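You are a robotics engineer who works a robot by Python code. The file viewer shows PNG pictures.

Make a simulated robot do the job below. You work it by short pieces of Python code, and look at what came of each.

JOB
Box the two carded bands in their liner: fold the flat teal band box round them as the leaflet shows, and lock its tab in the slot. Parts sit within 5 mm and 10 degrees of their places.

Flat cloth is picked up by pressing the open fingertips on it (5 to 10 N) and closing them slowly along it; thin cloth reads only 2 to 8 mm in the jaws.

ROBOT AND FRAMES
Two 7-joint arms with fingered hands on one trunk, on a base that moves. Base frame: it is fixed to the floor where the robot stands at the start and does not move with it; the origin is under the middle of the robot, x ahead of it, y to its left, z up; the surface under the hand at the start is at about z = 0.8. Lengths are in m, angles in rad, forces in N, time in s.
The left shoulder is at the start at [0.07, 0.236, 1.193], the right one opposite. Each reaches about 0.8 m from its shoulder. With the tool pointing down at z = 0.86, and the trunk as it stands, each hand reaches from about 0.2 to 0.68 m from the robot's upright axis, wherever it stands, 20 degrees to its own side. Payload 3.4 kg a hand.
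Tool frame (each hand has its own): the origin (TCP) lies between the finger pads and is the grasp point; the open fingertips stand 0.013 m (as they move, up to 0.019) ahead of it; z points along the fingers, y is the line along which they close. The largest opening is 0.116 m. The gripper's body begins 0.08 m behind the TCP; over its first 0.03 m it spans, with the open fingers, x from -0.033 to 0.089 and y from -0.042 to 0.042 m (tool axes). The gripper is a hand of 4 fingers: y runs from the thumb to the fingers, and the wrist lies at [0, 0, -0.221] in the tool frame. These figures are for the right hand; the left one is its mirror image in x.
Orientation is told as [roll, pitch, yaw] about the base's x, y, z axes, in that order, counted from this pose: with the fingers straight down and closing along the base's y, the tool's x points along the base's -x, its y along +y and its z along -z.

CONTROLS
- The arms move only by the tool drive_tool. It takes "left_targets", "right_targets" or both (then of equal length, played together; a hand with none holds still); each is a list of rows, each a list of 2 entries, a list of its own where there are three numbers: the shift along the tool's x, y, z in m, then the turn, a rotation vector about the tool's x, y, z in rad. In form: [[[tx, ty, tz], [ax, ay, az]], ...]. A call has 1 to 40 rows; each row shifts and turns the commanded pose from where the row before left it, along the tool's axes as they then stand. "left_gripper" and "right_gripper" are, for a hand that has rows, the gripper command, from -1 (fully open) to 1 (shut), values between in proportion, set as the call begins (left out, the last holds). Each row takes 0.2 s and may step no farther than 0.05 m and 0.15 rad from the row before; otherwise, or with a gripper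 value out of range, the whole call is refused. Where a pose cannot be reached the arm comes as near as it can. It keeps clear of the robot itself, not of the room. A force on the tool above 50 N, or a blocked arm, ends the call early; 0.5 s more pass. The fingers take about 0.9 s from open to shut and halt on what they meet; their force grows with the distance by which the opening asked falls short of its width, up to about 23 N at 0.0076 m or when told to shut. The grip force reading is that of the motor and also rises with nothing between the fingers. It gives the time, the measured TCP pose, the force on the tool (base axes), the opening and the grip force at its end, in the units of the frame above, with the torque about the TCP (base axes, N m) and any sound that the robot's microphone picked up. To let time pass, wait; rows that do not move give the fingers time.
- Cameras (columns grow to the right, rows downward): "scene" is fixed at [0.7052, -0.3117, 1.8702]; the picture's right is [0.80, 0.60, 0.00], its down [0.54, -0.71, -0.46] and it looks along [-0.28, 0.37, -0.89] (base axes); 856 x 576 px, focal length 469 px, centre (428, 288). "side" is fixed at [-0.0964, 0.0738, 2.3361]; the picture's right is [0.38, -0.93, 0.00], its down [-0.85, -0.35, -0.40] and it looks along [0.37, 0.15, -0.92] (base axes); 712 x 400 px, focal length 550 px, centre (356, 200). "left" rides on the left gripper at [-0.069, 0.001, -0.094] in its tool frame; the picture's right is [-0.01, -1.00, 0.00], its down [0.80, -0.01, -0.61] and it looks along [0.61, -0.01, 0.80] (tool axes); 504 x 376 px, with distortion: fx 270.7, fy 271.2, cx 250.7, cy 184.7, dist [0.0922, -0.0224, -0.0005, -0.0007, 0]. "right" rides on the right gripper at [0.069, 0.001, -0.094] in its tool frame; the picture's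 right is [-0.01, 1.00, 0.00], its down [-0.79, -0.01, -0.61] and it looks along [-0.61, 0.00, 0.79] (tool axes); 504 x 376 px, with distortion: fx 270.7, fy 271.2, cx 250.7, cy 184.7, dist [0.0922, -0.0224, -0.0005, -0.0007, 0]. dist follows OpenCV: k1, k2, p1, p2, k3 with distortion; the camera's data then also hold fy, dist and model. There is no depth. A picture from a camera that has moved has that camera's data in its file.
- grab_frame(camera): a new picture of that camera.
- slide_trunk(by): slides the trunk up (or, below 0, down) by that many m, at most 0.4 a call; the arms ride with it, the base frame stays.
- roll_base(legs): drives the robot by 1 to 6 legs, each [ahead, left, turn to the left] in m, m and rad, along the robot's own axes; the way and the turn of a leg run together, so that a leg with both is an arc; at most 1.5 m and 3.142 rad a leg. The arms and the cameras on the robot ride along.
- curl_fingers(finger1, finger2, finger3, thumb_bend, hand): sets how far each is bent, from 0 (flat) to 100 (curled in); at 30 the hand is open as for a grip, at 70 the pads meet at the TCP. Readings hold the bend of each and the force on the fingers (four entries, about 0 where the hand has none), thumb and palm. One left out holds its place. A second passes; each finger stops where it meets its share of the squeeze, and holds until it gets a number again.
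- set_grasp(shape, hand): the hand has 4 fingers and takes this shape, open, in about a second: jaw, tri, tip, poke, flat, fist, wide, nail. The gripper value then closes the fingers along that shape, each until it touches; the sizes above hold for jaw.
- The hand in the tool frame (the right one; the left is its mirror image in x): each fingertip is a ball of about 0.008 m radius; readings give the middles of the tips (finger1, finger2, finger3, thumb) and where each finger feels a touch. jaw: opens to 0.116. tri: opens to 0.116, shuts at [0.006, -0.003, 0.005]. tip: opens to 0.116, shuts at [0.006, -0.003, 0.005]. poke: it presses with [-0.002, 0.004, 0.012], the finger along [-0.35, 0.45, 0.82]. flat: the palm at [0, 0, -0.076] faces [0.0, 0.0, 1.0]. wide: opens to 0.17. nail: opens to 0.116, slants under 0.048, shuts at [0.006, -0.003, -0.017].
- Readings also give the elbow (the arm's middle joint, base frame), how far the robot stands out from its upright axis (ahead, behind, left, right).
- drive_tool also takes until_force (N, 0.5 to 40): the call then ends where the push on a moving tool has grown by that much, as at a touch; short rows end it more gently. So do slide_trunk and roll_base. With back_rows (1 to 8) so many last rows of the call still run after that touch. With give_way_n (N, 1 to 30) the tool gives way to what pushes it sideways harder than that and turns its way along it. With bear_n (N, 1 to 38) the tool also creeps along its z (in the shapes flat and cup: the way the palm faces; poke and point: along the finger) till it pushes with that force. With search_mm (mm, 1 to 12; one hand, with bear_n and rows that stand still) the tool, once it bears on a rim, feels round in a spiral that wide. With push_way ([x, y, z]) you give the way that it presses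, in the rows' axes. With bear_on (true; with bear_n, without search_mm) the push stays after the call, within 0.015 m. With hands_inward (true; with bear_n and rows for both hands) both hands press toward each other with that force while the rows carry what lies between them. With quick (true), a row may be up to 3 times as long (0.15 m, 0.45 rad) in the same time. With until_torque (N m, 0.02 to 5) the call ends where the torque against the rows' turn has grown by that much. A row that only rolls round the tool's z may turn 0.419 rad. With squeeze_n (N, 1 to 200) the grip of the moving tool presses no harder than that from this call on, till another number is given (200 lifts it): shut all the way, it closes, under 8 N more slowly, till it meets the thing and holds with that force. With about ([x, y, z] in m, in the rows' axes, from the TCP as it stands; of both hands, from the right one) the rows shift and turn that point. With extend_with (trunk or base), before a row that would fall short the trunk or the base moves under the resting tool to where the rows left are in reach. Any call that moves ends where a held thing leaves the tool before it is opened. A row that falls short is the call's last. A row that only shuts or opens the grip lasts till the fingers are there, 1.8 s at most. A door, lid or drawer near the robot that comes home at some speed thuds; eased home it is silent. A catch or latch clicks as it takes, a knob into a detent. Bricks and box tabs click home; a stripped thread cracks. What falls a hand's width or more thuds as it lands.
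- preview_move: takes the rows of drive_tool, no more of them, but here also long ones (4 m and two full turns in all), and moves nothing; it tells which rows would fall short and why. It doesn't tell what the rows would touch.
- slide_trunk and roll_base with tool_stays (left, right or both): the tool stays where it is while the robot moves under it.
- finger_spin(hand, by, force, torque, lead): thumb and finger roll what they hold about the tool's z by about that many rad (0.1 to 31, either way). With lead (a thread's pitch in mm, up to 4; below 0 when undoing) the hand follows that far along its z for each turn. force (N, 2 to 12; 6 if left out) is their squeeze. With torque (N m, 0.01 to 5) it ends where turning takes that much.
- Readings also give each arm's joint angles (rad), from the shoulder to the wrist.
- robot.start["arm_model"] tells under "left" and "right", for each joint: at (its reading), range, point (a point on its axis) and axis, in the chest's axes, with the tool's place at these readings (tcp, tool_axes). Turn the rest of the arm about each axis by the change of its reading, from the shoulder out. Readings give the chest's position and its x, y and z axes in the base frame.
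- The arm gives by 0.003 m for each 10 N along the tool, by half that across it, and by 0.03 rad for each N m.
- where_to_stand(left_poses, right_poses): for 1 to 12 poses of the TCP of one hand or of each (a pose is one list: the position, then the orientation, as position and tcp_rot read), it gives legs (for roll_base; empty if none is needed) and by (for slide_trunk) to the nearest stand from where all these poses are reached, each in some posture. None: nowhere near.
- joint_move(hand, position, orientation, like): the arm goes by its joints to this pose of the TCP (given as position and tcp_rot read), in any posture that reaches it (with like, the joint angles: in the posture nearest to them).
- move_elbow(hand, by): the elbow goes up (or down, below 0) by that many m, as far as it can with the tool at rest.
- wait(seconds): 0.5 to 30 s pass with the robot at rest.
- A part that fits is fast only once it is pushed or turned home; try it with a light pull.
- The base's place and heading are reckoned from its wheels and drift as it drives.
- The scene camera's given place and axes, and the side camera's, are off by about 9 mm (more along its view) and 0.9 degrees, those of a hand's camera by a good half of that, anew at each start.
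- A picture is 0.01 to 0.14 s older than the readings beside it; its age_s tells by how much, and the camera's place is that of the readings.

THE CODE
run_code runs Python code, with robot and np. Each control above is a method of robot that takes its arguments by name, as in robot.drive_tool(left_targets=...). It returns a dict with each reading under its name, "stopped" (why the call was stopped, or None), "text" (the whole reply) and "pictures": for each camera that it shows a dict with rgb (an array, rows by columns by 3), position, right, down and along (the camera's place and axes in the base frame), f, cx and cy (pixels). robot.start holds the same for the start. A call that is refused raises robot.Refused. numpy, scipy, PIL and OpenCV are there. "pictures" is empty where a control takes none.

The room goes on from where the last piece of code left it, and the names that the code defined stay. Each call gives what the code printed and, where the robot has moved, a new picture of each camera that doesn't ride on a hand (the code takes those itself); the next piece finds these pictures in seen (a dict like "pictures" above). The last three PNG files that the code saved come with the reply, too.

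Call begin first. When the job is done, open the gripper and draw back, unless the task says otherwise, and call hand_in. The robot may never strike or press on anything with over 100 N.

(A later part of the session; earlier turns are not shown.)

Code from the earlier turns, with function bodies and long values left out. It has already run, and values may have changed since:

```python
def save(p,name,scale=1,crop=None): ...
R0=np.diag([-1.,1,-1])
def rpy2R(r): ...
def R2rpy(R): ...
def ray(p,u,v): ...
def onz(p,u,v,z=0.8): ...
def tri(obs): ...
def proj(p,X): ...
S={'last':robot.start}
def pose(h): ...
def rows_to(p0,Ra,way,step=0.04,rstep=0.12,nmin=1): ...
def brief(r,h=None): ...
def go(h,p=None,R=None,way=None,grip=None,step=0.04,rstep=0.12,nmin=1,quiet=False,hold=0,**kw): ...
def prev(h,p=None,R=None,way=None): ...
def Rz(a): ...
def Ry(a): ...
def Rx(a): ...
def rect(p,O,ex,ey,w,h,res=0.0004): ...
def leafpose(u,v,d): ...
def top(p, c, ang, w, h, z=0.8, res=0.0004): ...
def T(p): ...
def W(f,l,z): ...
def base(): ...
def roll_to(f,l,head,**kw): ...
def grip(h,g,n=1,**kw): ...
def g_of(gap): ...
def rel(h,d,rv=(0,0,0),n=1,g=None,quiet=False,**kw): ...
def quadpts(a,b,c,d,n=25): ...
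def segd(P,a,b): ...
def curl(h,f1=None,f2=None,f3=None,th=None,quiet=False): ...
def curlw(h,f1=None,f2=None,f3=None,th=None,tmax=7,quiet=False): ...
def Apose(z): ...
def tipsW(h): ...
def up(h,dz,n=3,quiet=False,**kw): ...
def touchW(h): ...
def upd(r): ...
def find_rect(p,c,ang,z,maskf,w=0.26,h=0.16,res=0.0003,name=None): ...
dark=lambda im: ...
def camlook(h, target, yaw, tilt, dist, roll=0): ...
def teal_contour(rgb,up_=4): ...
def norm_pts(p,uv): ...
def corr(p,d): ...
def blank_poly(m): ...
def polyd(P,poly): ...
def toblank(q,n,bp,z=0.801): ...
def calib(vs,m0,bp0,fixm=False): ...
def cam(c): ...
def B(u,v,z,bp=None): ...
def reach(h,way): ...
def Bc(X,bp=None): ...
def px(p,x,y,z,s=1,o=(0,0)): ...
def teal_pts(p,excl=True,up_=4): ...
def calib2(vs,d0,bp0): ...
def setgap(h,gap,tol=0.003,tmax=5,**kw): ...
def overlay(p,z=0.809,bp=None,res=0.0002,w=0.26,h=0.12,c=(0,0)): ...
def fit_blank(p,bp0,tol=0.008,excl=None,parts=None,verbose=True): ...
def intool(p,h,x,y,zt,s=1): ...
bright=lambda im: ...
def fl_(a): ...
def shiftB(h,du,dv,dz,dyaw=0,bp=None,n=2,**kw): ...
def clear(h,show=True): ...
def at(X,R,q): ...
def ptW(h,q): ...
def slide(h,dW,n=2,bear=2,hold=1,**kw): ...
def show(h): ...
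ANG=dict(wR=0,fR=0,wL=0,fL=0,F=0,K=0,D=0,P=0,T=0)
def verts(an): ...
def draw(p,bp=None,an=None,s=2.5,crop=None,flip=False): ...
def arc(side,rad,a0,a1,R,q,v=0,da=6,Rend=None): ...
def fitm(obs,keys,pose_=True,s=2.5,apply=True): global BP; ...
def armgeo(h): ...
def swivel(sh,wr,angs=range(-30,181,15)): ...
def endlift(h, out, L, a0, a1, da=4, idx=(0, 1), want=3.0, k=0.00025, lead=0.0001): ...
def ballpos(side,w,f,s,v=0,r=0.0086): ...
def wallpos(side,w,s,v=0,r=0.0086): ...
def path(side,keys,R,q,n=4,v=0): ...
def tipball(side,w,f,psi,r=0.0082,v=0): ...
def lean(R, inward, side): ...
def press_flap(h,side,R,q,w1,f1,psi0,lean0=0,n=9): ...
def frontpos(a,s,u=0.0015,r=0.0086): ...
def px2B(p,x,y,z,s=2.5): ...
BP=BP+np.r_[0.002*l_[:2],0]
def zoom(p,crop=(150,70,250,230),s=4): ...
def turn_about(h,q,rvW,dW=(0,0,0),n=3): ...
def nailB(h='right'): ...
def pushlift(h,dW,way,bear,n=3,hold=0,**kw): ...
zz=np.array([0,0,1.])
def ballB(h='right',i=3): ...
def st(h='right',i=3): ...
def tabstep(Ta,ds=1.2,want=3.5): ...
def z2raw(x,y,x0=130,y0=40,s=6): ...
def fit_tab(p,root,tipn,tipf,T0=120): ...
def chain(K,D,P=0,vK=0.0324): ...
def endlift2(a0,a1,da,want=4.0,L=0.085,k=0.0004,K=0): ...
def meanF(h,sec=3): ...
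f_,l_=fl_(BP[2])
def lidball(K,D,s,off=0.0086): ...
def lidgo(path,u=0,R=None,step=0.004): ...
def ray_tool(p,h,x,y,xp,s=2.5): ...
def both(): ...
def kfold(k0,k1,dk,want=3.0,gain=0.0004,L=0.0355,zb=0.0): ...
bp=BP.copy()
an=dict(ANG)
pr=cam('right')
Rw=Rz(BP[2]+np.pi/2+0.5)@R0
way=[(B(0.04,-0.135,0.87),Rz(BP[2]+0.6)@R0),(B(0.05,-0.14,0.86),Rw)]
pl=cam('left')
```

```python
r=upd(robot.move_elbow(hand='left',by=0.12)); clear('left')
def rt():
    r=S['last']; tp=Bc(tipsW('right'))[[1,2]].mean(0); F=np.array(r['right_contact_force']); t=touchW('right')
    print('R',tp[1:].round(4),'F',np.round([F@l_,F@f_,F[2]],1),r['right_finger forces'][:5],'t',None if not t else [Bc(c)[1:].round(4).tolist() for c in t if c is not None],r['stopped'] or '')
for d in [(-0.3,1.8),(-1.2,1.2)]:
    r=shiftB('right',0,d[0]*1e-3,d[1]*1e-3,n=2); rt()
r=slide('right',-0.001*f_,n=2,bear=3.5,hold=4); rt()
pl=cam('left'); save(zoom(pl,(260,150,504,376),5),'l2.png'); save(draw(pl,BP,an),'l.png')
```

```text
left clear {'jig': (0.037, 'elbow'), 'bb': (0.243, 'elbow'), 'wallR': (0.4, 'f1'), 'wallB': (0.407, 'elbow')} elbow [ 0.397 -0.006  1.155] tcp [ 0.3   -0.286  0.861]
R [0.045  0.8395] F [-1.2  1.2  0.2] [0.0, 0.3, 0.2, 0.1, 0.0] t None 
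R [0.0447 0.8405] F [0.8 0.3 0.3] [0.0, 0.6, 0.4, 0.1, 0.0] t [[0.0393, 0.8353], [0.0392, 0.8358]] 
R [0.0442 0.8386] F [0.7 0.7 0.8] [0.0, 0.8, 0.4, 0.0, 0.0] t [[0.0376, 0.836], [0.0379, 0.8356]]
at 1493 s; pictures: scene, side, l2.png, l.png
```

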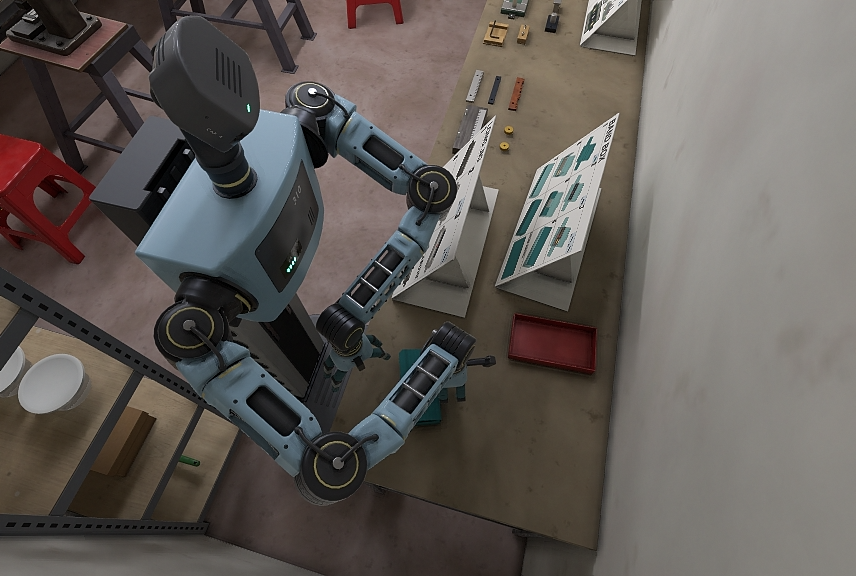

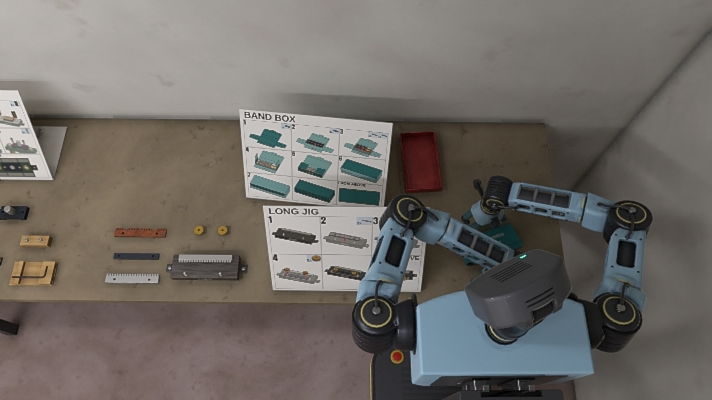

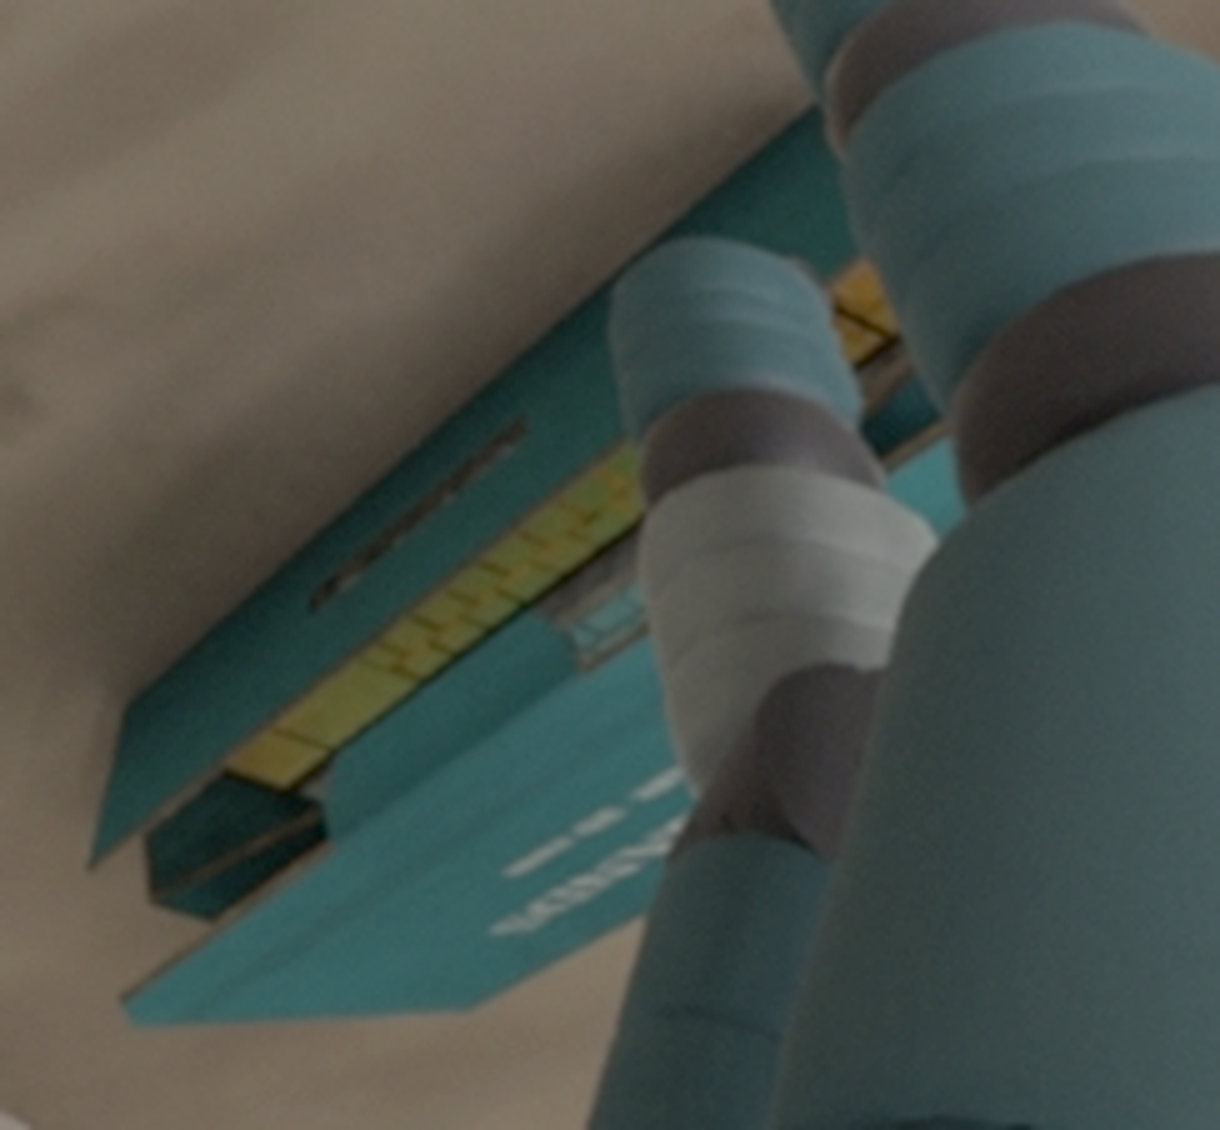

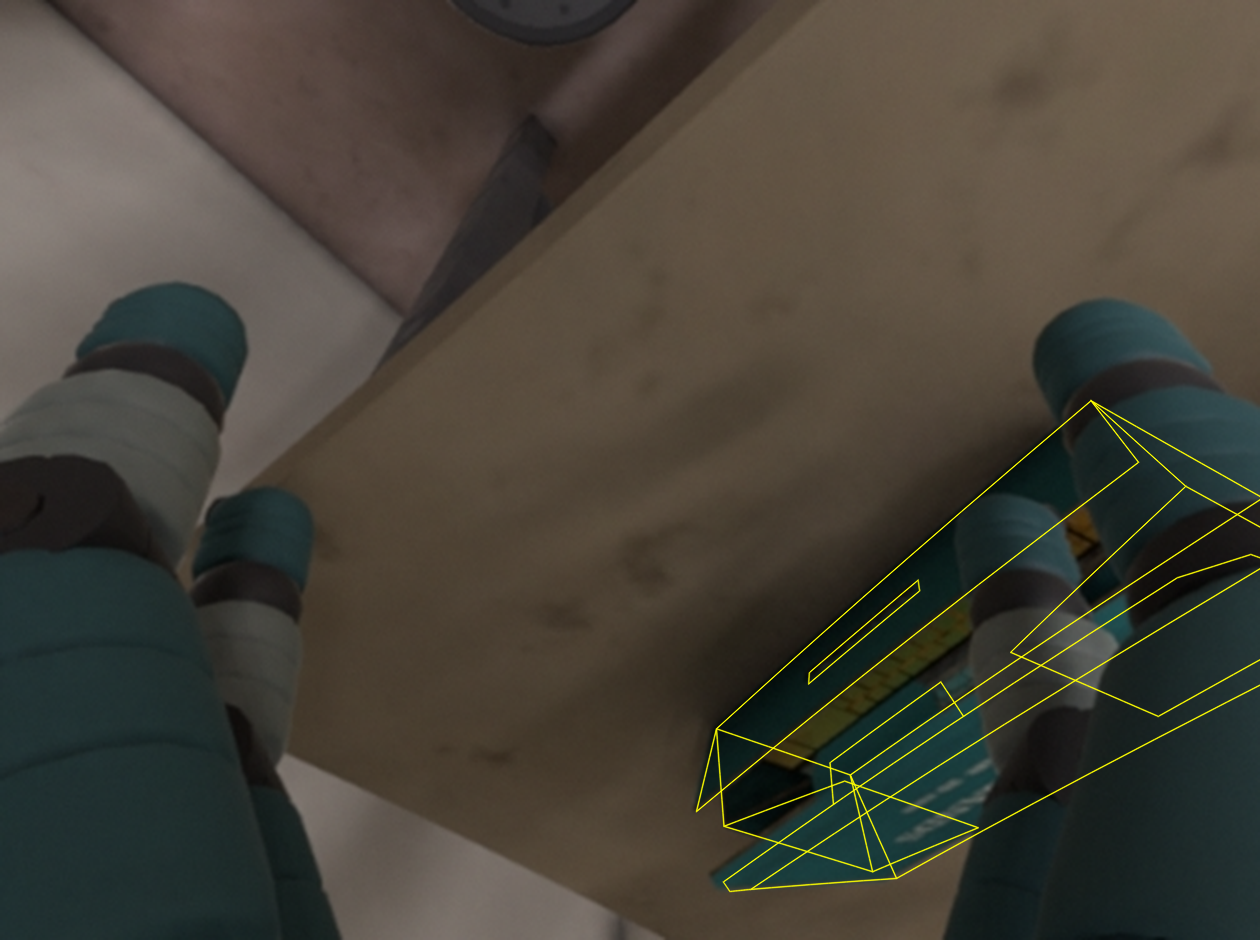

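```python
_verts0=verts
def verts(an):
    V=_verts0(an); V['TR'][0]=-0.018; V['TL'][0]=0.018; V['tbR'][0]=-0.0215; V['tbL'][0]=0.0215; return V
def zp(d,x0=260,y0=150,s=5): return {k:tuple((z2raw(x,y,x0,y0,s)+0.5)*2.5-0.5) for k,(x,y) in d.items()}
ANG.update(K=80,D=88,P=0,T=108,F=71)
pts=zp({'FR':(90,868),'cRf':(125,710),'s1R':(312,610),'s0L':(522,420),'s1L':(527,433),'tbR':(328,843),'tbL':(583,670),'TR':(338,755),'TL':(535,610),'PR':(122,998),'chR':(132,1025),'KR':(470,1010),'wRf':(152,903)})
BPs=BP.copy(); ANGs=dict(ANG)
fitm([(pl,pts)],['K','D','F','T'])
def tabclear(an):
    for K_ in (80,83,85,87,90):
        V=verts(dict(an,K=K_)); print(K_,'tip',V['TR'][1:].round(4),'edge',V['PR'][1:].round(4),'walltop',V['FR'][1:].round(4))
tabclear(ANG); save(draw(pl,s=5,crop=(1300,750,2520,1880)),'l.png')
```

```text
pose [ 0.5237 -0.0994  0.7266] shift [-0.001   0.0002] 0.0009 {'K': 84.8, 'D': 81.8, 'F': 68.6, 'T': 109.1} res {'s1R': [-0.6, 1.7], 's0L': [1.1, -1.5], 'tbR': [1.5, -0.2]}
80 tip [-0.042   0.8519] edge [-0.0422  0.8619] walltop [-0.045   0.8328]
83 tip [-0.0446  0.8479] edge [-0.0453  0.8579] walltop [-0.045   0.8328]
85 tip [-0.0462  0.8452] edge [-0.0472  0.8552] walltop [-0.045   0.8328]
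87 tip [-0.0477  0.8424] edge [-0.049   0.8523] walltop [-0.045   0.8328]
90 tip [-0.0497  0.8382] edge [-0.0516  0.848 ] walltop [-0.045   0.8328]
at 1493 s; pictures: l.png
```

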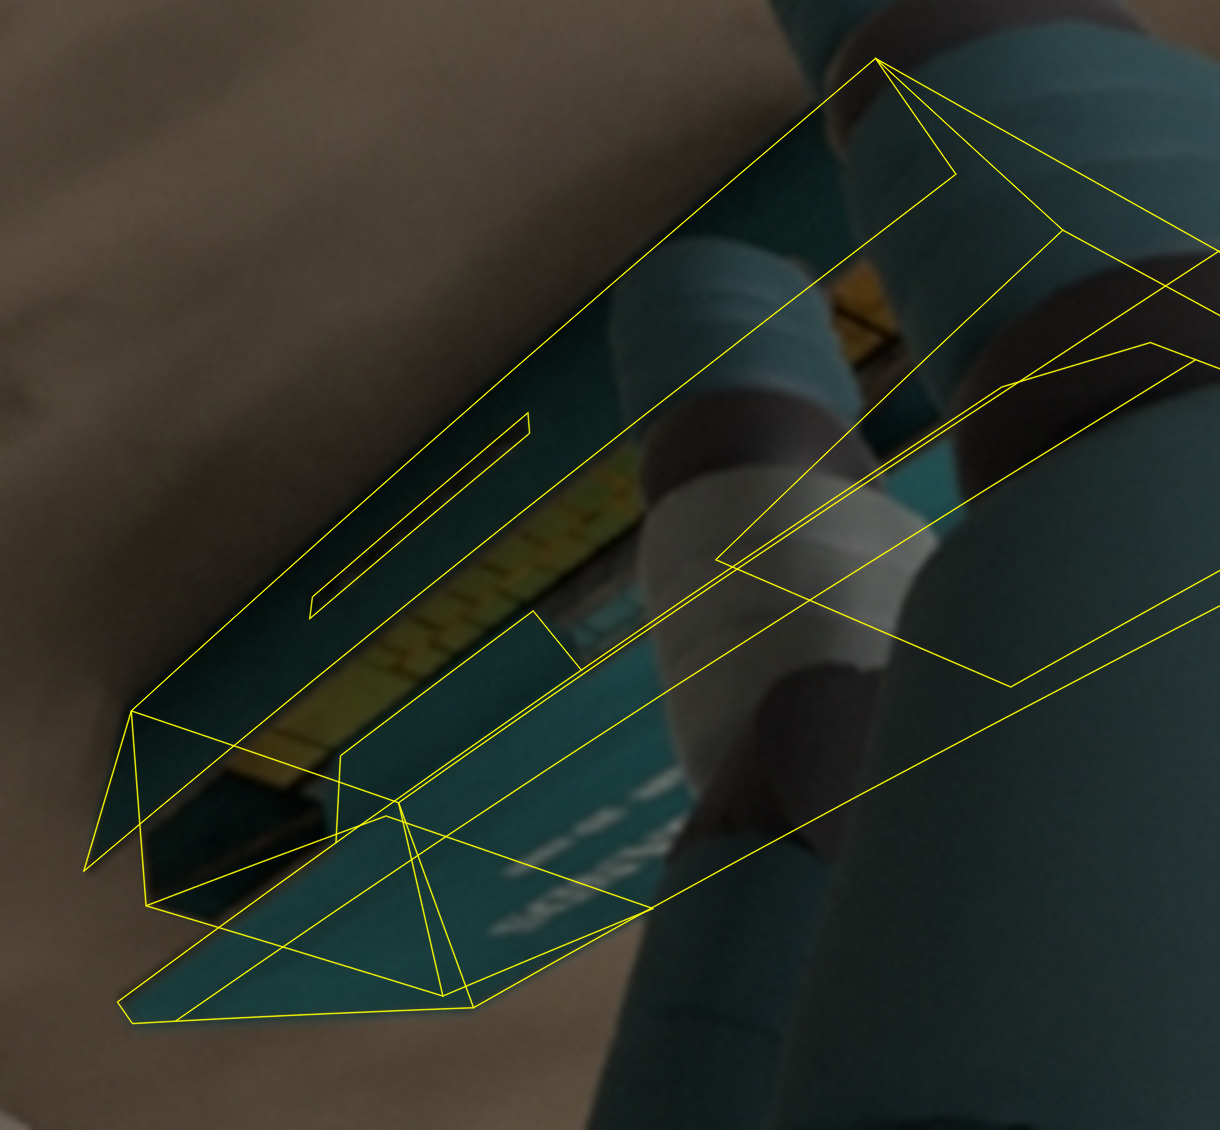

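```python
for d in [(-1.2,0.6),(-1.3,0.4),(-1.3,0.0),(-1.0,-0.3)]:
    r=shiftB('right',0,d[0]*1e-3,d[1]*1e-3,n=2); rt()
meanF('right',8); rt()
pl=cam('left'); save(zoom(pl,(260,150,504,376),5),'l2.png'); ANG.update(K=90,F=70); save(draw(pl,s=5,crop=(1300,750,2520,1880)),'l.png')
RL0=Rz(BP[2])@R0
qN=np.array([0.019,0,0.0048])  # near row ball centre, left hand
for ln in (0.5,0.55,0.6):
  for u in (0.0,0.015):
    Rl=RL0@Ry(-ln); print(ln,u,reach('left',[(B(0.04,-0.13,0.89),Rz(BP[2]+0.6)@R0),(at(B(u,-0.075,0.865),Rl,qN),Rl),(at(B(u,-0.062,0.832),Rl,qN),Rl),(at(B(u,-0.043,0.823),Rl,qN),Rl)]))
```

```text
R [0.0429 0.8388] F [1.  2.  1.5] [0.1, 0.6, 0.4, 0.1, 0.1] t [[0.0368, 0.836], [0.0362, 0.8358]] 
R [0.04   0.8388] F [0.1 0.3 0. ] [0.0, 0.4, 0.4, 0.0, 0.0] t [[0.0332, 0.8357], [0.0341, 0.8364]] 
R [0.0402 0.8385] F [-0.6  0.7 -0.7] [0.1, 0.4, 0.5, 0.1, 0.1] t [[0.0337, 0.8349], [0.0339, 0.8352]] 
R [0.0381 0.8384] F [0.3 0.5 1. ] [0.0, 0.7, 0.4, 0.0, 0.0] t [[0.0318, 0.8369], [0.0314, 0.8362]] 
t 1503.7 right [0.05 0.73 0.45] [0.0, 0.5, 0.2, 0.1, 0.0, 0.1] left [-0.07 -0.1   0.03] [0.0, 0.0, 0.0, 0.0, 0.1, 0.0]
R [0.0379 0.8381] F [-0.5  1.6  0.2] [0.0, 0.5, 0.2, 0.1, 0.0] t [[0.0309, 0.8359], [0.0309, 0.8359]] 
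0.5 0.0 True
0.5 0.015 True
0.55 0.0 True
0.55 0.015 True
left hand would fall short: row 8, 9 (row 8: the arm would meet the robot's body; short by 0.012 m and 0.14 rad; the last pose is in reach with the trunk moved by -0.05 m; with extend_with the robot looks for a place from which the rows are in reach)
left fingertips at the last pose, as now bent (base frame): [[0.471, -0.058, 0.844], [0.447, -0.079, 0.823], [0.535, -0.177, 0.823], [0.558, -0.157, 
0.6 0.0 False
0.6 0.015 True
at 1504 s; pictures: scene, side, l2.png, l.png
```

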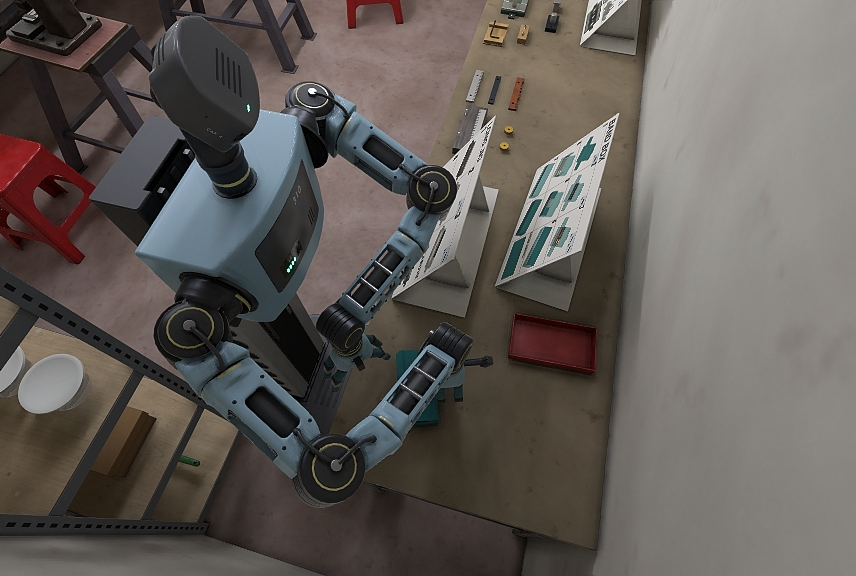

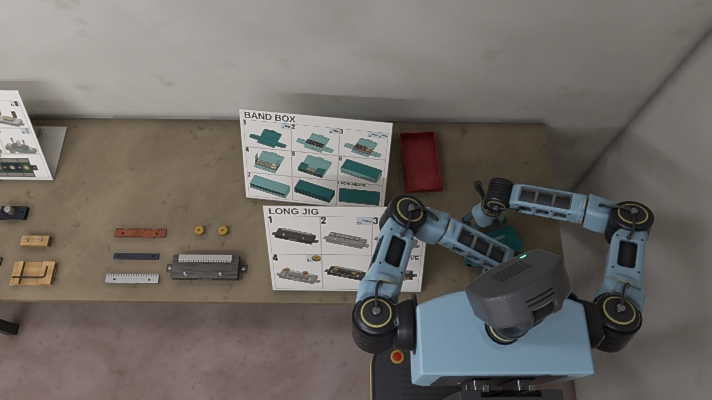

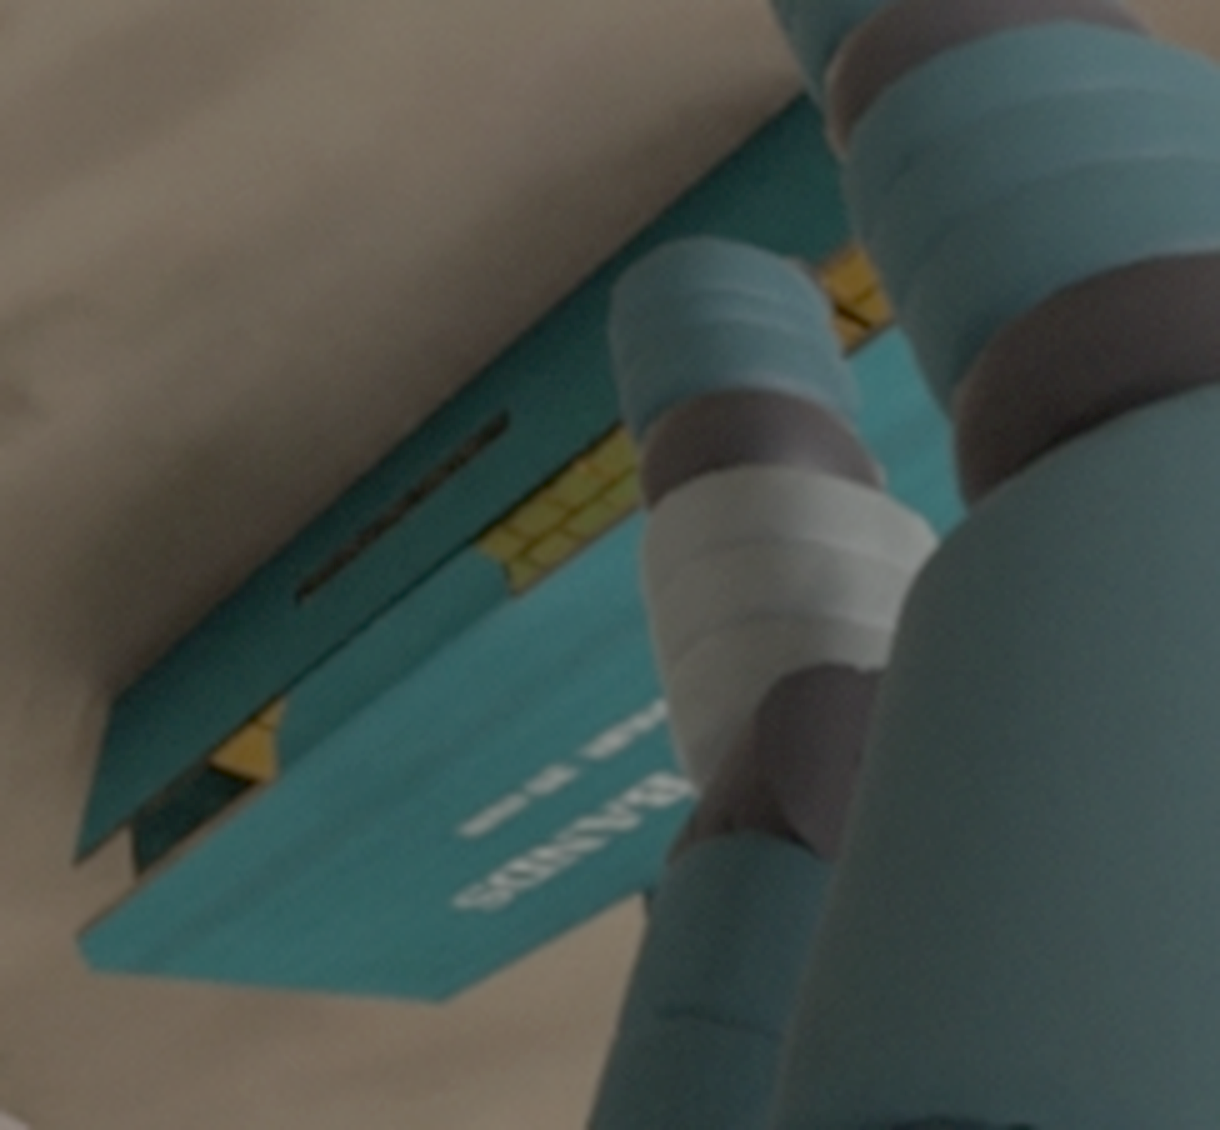

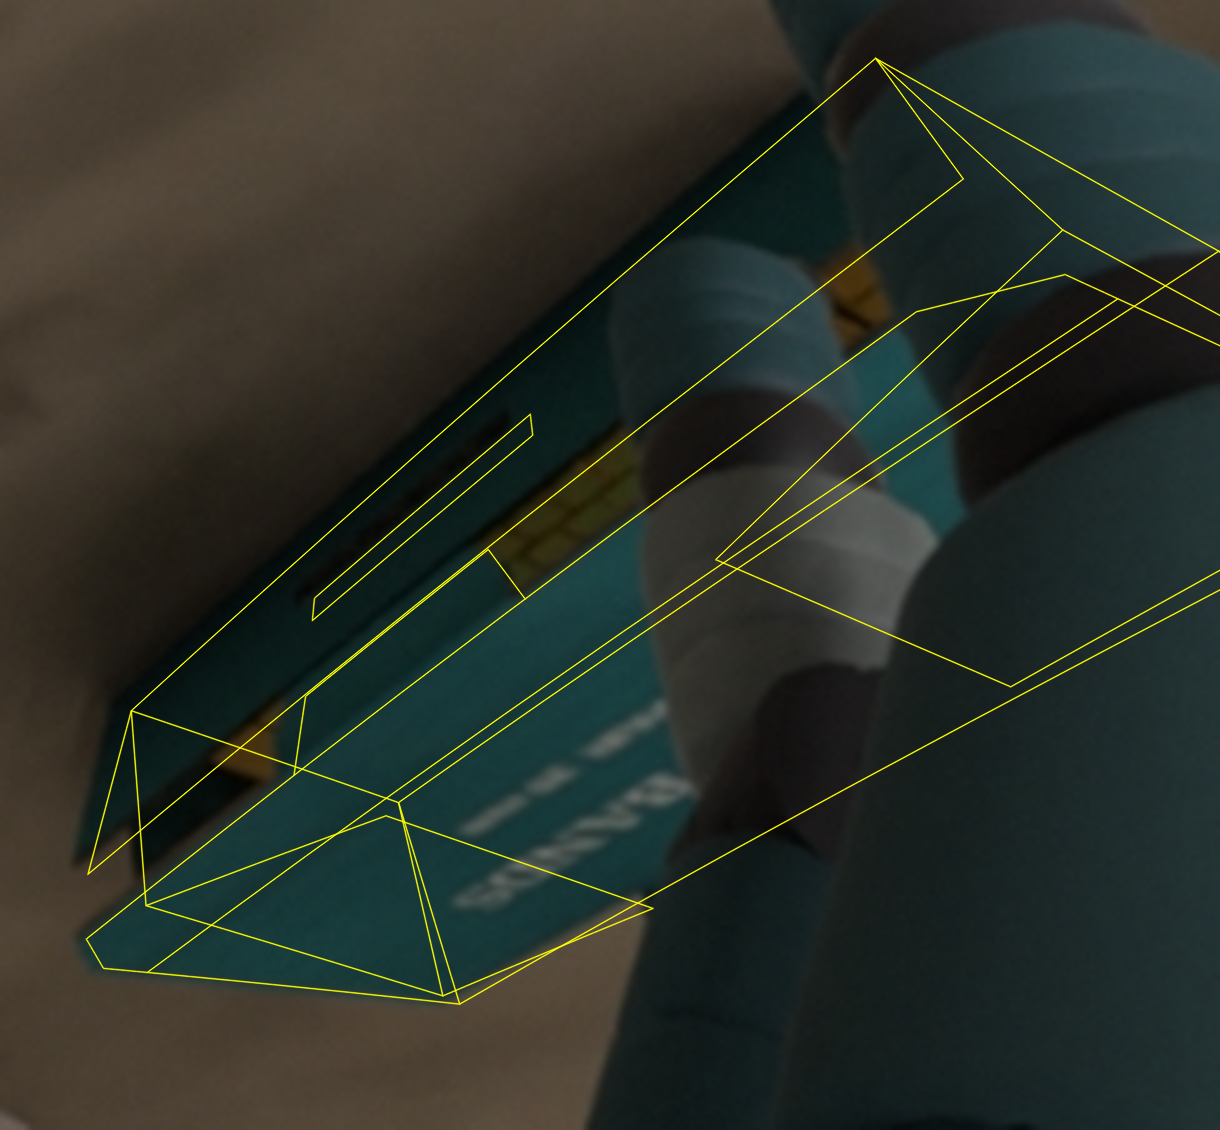

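```python
pts=zp({'FR':(76,862),'cRf':(112,703),'s1R':(298,602),'s0L':(508,412),'s1L':(511,423),'tbR':(275,778),'tbL':(512,597),'TR':(285,695),'TL':(478,547),'PR':(77,938),'chR':(92,968),'KR':(440,1001)})
fitm([(pl,pts)],['K','D','F','T']); tabclear(ANG)
f_,l_=fl_(BP[2]); RL0=Rz(BP[2])@R0; RC=RL0@Ry(-0.55); rt()
r=setgap('left',0.054); print(r['left_finger_gap'],r['left_fingertips'])
go('left',way=[(B(0.045,-0.135,0.885),Rw),(B(0.04,-0.13,0.895),Rz(BP[2]+0.9)@R0)],quiet=True); clear('left')
r=upd(robot.move_elbow(hand='left',by=0.05)); clear('left')
go('left',way=[(at(B(0.008,-0.085,0.868),RC,qN),RC)],quiet=True); clear('left'); print(Bc(tipsW('left')).round(4)); rt()
pl=cam('left'); save(draw(pl),'l.png')
```

```text
pose [ 0.5208 -0.1018  0.7237] shift [ 0.0002 -0.0037] -0.0029 {'K': 88.5, 'D': 82.5, 'F': 70.2, 'T': 108.6} res {'s1R': [-0.9, 1.9], 's0L': [0.6, -1.8]}
80 tip [-0.0423  0.8508] edge [-0.0425  0.8608] walltop [-0.044   0.8332]
83 tip [-0.0448  0.8469] edge [-0.0455  0.8568] walltop [-0.044   0.8332]
85 tip [-0.0464  0.8441] edge [-0.0474  0.8541] walltop [-0.044   0.8332]
87 tip [-0.0478  0.8414] edge [-0.0493  0.8513] walltop [-0.044   0.8332]
90 tip [-0.0499  0.8371] edge [-0.0518  0.8469] walltop [-0.044   0.8332]
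R [0.0416 0.8381] F [-0.5  1.6  0.2] [0.0, 0.5, 0.2, 0.1, 0.0] t [[0.0347, 0.8359], [0.0346, 0.8359]] 
0.0529 [[-0.0196, 0.0359, 0.0038], [0.0192, 0.0347, 0.0038], [0.0198, -0.0353, 0.0041], [-0.0181, -0.0339, 0.0051]]
left clear {'jig': (0.061, 'elbow'), 'bb': (0.253, 'elbow'), 'wallR': (0.403, 'wrist'), 'wallB': (0.4, 'elbow')} elbow [ 0.404 -0.011  1.188] tcp [ 0.311 -0.295  0.896]
left clear {'jig': (0.113, 'elbow'), 'bb': (0.284, 'elbow'), 'wallR': (0.403, 'wrist'), 'wallB': (0.405, 'elbow')} elbow [ 0.399 -0.031  1.243] tcp [ 0.311 -0.294  0.895]
left clear {'jig': (0.047, 'elbow'), 'bb': (0.268, 'elbow'), 'wallR': (0.355, 'wrist'), 'wallB': (0.444, 'elbow')} elbow [ 0.36  -0.054  1.123] tcp [ 0.375 -0.304  0.882]
[[ 0.0444 -0.053   0.8894]
 [ 0.0432 -0.0861  0.869 ]
 [-0.0268 -0.0865  0.8686]
 [-0.0275 -0.0546  0.8887]]
R [0.0418 0.8387] F [0.4 0.6 0.7] [0.0, 0.2, 0.2, 0.0, 0.1] t None
at 1513 s; pictures: scene, side, l.png
```

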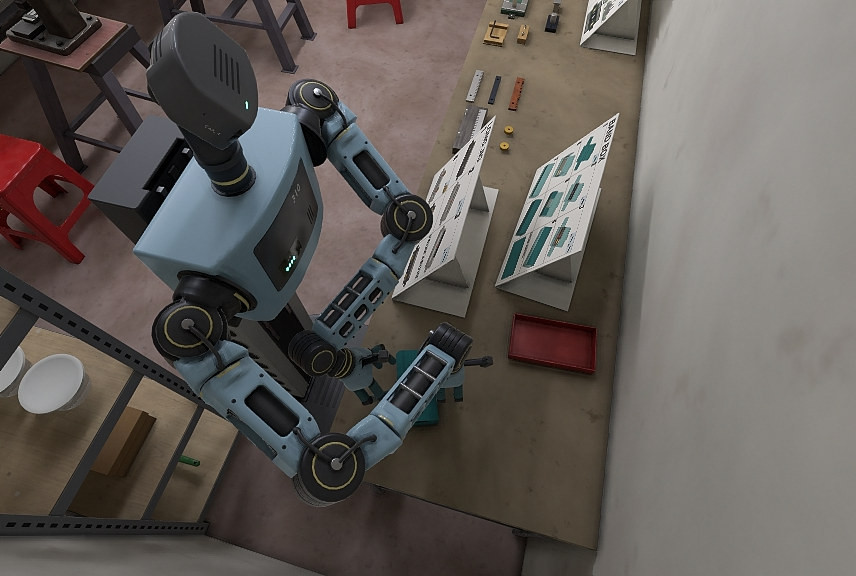

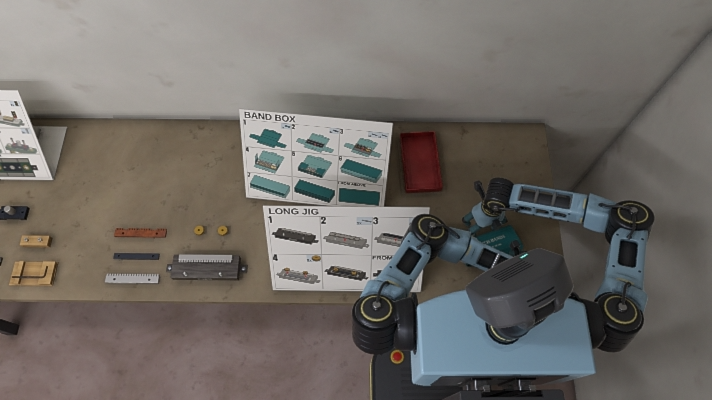

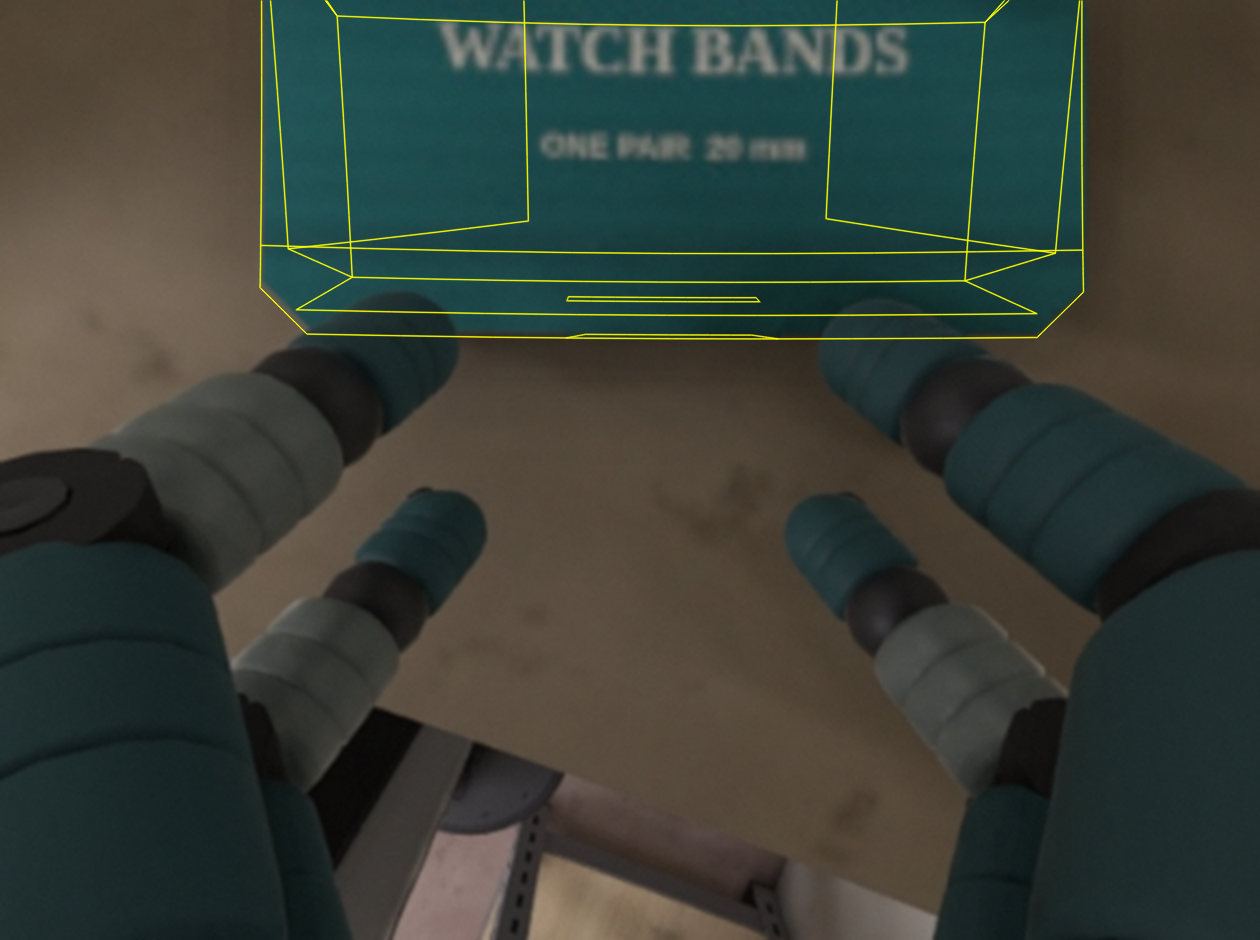

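```python
def lr():
    r=S['last']; out=''
    for h,ii in (('left',(1,2)),('right',(1,2))):
        tp=Bc(tipsW(h))[list(ii)].mean(0); F=np.array(r[h+'_contact_force']); t=touchW(h)
        out+='%s %s F%s ff%s t%s | '%(h[0].upper(),(tp[1:]*1000-[0,800]).round(1).tolist(),np.round([F@f_,F[2]],1).tolist(),r[h+'_finger forces'][:3]+r[h+'_finger forces'][4:5],None if not t else [(i,(Bc(c)[1:]*1000-[0,800]).round(1).tolist()) for i,c in enumerate(t) if c is not None])
    snd=[l for l in r['text'].split('\n') if 'sound' in l or 'click' in l or 'heard' in l]
    print(out,r['stopped'] or '',snd or '')
def nearF(): 
    f=S['last']['left_finger forces']; return f[1]+f[2]
def farF(): 
    f=S['last']['left_finger forces']; return f[0]+f[4]
go('left',way=[(at(B(0.006,-0.072,0.852),RC,qN),RC),(at(B(0.006,-0.063,0.8495),RC,qN),RC)],step=0.006,quiet=True); lr()
for i in range(8):
    r=shiftB('left',0,0.0013,0,n=1); lr()
    if nearF()>1.5: break
pl=cam('left'); save(draw(pl),'l.png'); clear('left')
```

```text
L [-64.2, 48.5] F[0.5, -0.2] ff[0.1, 0.0, 0.1, 0.1] tNone | R [41.9, 38.7] F[0.3, 0.7] ff[0.0, 0.2, 0.2, 0.0] tNone |   
L [-63.8, 48.1] F[-0.6, 0.2] ff[0.1, 0.0, 0.1, 0.0] tNone | R [41.9, 38.7] F[0.5, -0.7] ff[0.1, 0.3, 0.2, 0.0] tNone |   
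L [-61.4, 50.0] F[0.1, 0.5] ff[0.0, 0.1, 0.1, 0.0] tNone | R [41.9, 38.7] F[1.2, 0.4] ff[0.0, 0.1, 0.1, 0.0] tNone |   
L [-59.9, 49.1] F[-0.2, 0.0] ff[0.0, 0.0, 0.0, 0.0] tNone | R [41.9, 38.7] F[0.1, 1.1] ff[0.0, 0.2, 0.2, 0.1] tNone |   
L [-59.6, 48.8] F[-0.0, -0.3] ff[0.1, 0.0, 0.1, 0.0] tNone | R [41.9, 38.7] F[0.1, 0.2] ff[0.0, 0.2, 0.2, 0.0] tNone |   
L [-59.4, 48.7] F[-0.0, -0.1] ff[0.1, 0.0, 0.1, 0.0] tNone | R [41.8, 38.7] F[1.1, 0.0] ff[0.0, 0.3, 0.1, 0.1] tNone |   
L [-56.0, 50.2] F[-0.3, 0.7] ff[0.1, 0.6, 0.3, 0.0] t[(1, [-47.3, 48.4])] | R [42.1, 37.9] F[1.1, 0.3] ff[0.0, 0.8, 0.6, 0.0] t[(1, [36.0, 36.0]), (2, [35.7, 35.8])] |   
L [-55.1, 49.3] F[-1.1, -0.4] ff[0.0, 1.2, 1.0, 0.0] t[(1, [-48.5, 48.1]), (2, [-47.9, 48.7])] | R [41.8, 37.8] F[3.4, 1.9] ff[0.1, 1.3, 1.4, 0.0] t[(1, [35.3, 35.8]), (2, [36.3, 36.4])] |   
left clear {'jig': (0.04, 'elbow'), 'bb': (0.259, 'elbow'), 'wallR': (0.363, 'wrist'), 'wallB': (0.427, 'f3')} elbow [ 0.367 -0.046  1.121] tcp [ 0.404 -0.297  0.863]
at 1519 s; pictures: scene, side, l.png
```

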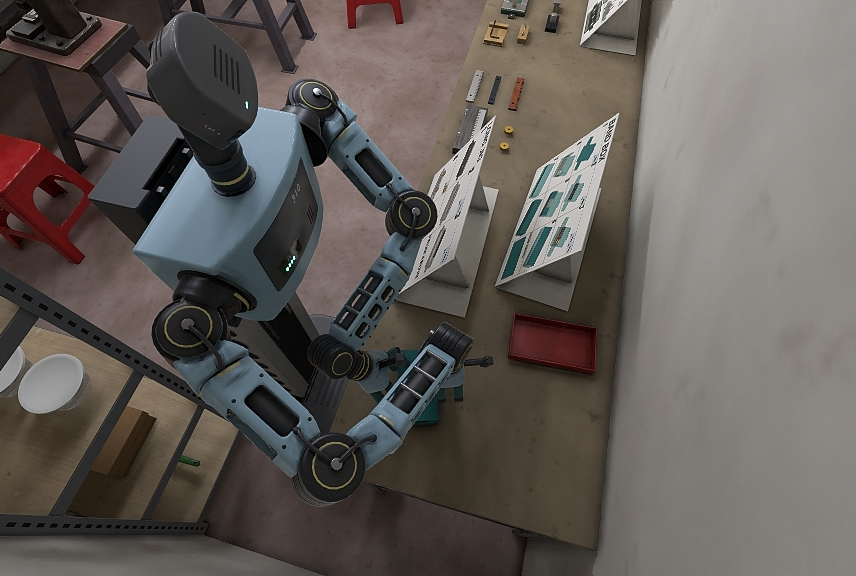

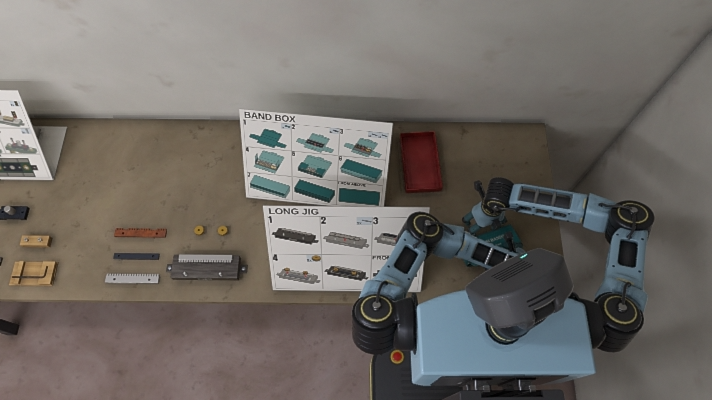

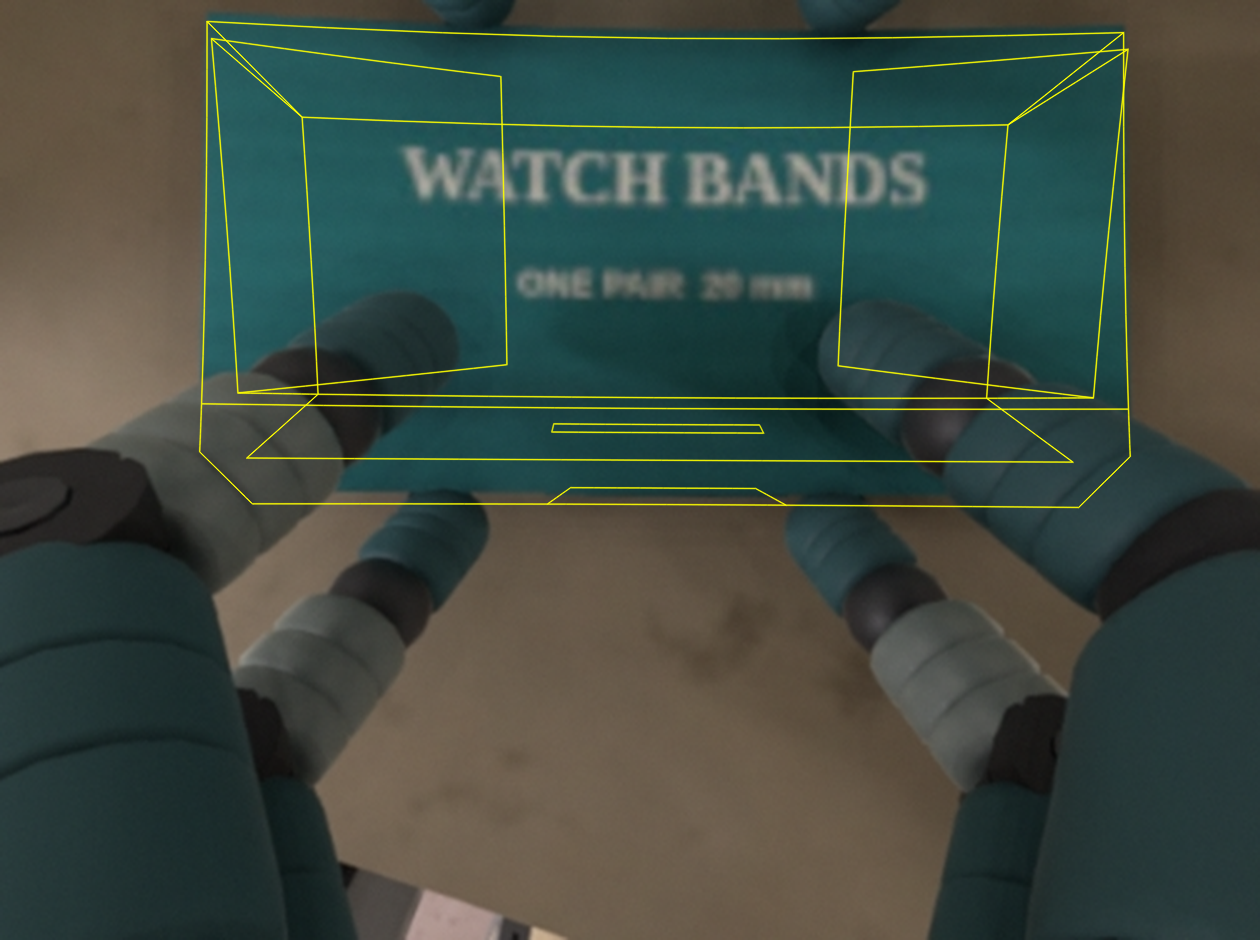

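```python
def shift2(dl,dr,n=2,**kw):
    a={}
    for h,d in (('left',dl),('right',dr)):
        p,R=pose(h); w=(d[0]*f_+d[1]*zz)*1e-3; a[h+'_targets']=[[list(map(float,R.T@w/n)),[0,0,0]]]*n
    return upd(robot.drive_tool(**a,**kw))
r=shift2((-1.6,0),(-2.2,0)); lr()
for i in range(6):
    dv=float(np.clip((3.5-nearF())*0.35,-0.6,0.6))-0.12
    r=shiftB('left',0,dv*1e-3,-0.002,n=2); lr()
    if nearF()<0.5: break
pl=cam('left'); an=dict(ANG); an.update(K=89,D=90); save(draw(pl,an=an),'l.png')
```

```text
L [-56.9, 49.5] F[-1.2, 0.1] ff[0.0, 1.0, 0.5, 0.1] t[(1, [-48.9, 48.8]), (2, [-49.0, 48.2])] | R [40.7, 37.7] F[2.3, 0.1] ff[0.0, 0.9, 1.1, 0.0] t[(1, [34.8, 34.9]), (2, [34.7, 36.2])] |   
L [-56.8, 47.3] F[-1.7, 1.2] ff[0.0, 1.0, 1.2, 0.1] t[(1, [-49.4, 47.1]), (2, [-49.1, 47.7])] | R [41.1, 38.9] F[2.6, 1.6] ff[0.0, 0.8, 1.8, 0.1] t[(1, [35.4, 36.1]), (2, [34.7, 36.4])] |   
L [-56.5, 46.4] F[-2.9, 0.3] ff[0.1, 1.0, 1.6, 0.0] t[(1, [-49.4, 46.9]), (2, [-48.7, 45.9])] | R [40.9, 38.3] F[2.8, 1.2] ff[0.0, 1.4, 1.9, 0.0] t[(1, [34.7, 35.1]), (2, [36.8, 35.9])] |   
L [-57.6, 44.1] F[-3.1, -0.4] ff[0.1, 1.2, 1.2, 0.0] t[(1, [-50.0, 43.4]), (2, [-51.3, 42.8])] | R [41.0, 38.3] F[3.3, 0.5] ff[0.0, 1.4, 2.0, 0.1] t[(1, [35.9, 36.0]), (2, [35.9, 35.1])] |   
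L [-54.6, 40.9] F[-4.6, 0.3] ff[0.1, 2.1, 1.9, 0.0] t[(1, [-47.4, 40.4]), (2, [-47.9, 39.9])] | R [42.6, 38.0] F[4.5, 2.2] ff[0.0, 1.8, 2.4, 0.0] t[(1, [37.0, 35.9]), (2, [37.7, 34.7])] |   
L [-56.0, 39.6] F[-4.0, 0.7] ff[0.1, 1.7, 1.5, 0.0] t[(1, [-49.6, 39.2]), (2, [-49.4, 40.3])] | R [42.2, 38.6] F[3.6, 0.5] ff[0.0, 1.7, 1.5, 0.1] t[(1, [37.3, 35.6]), (2, [38.4, 35.4])] |   
L [-56.4, 38.4] F[-3.8, -0.4] ff[0.0, 1.2, 1.7, 0.1] t[(1, [-49.4, 37.8]), (2, [-49.3, 37.9])] | R [42.6, 38.5] F[3.6, 1.5] ff[0.1, 1.6, 2.3, 0.0] t[(1, [36.8, 35.4]), (2, [37.3, 35.5])] |
at 1524 s; pictures: scene, side, l.png
```

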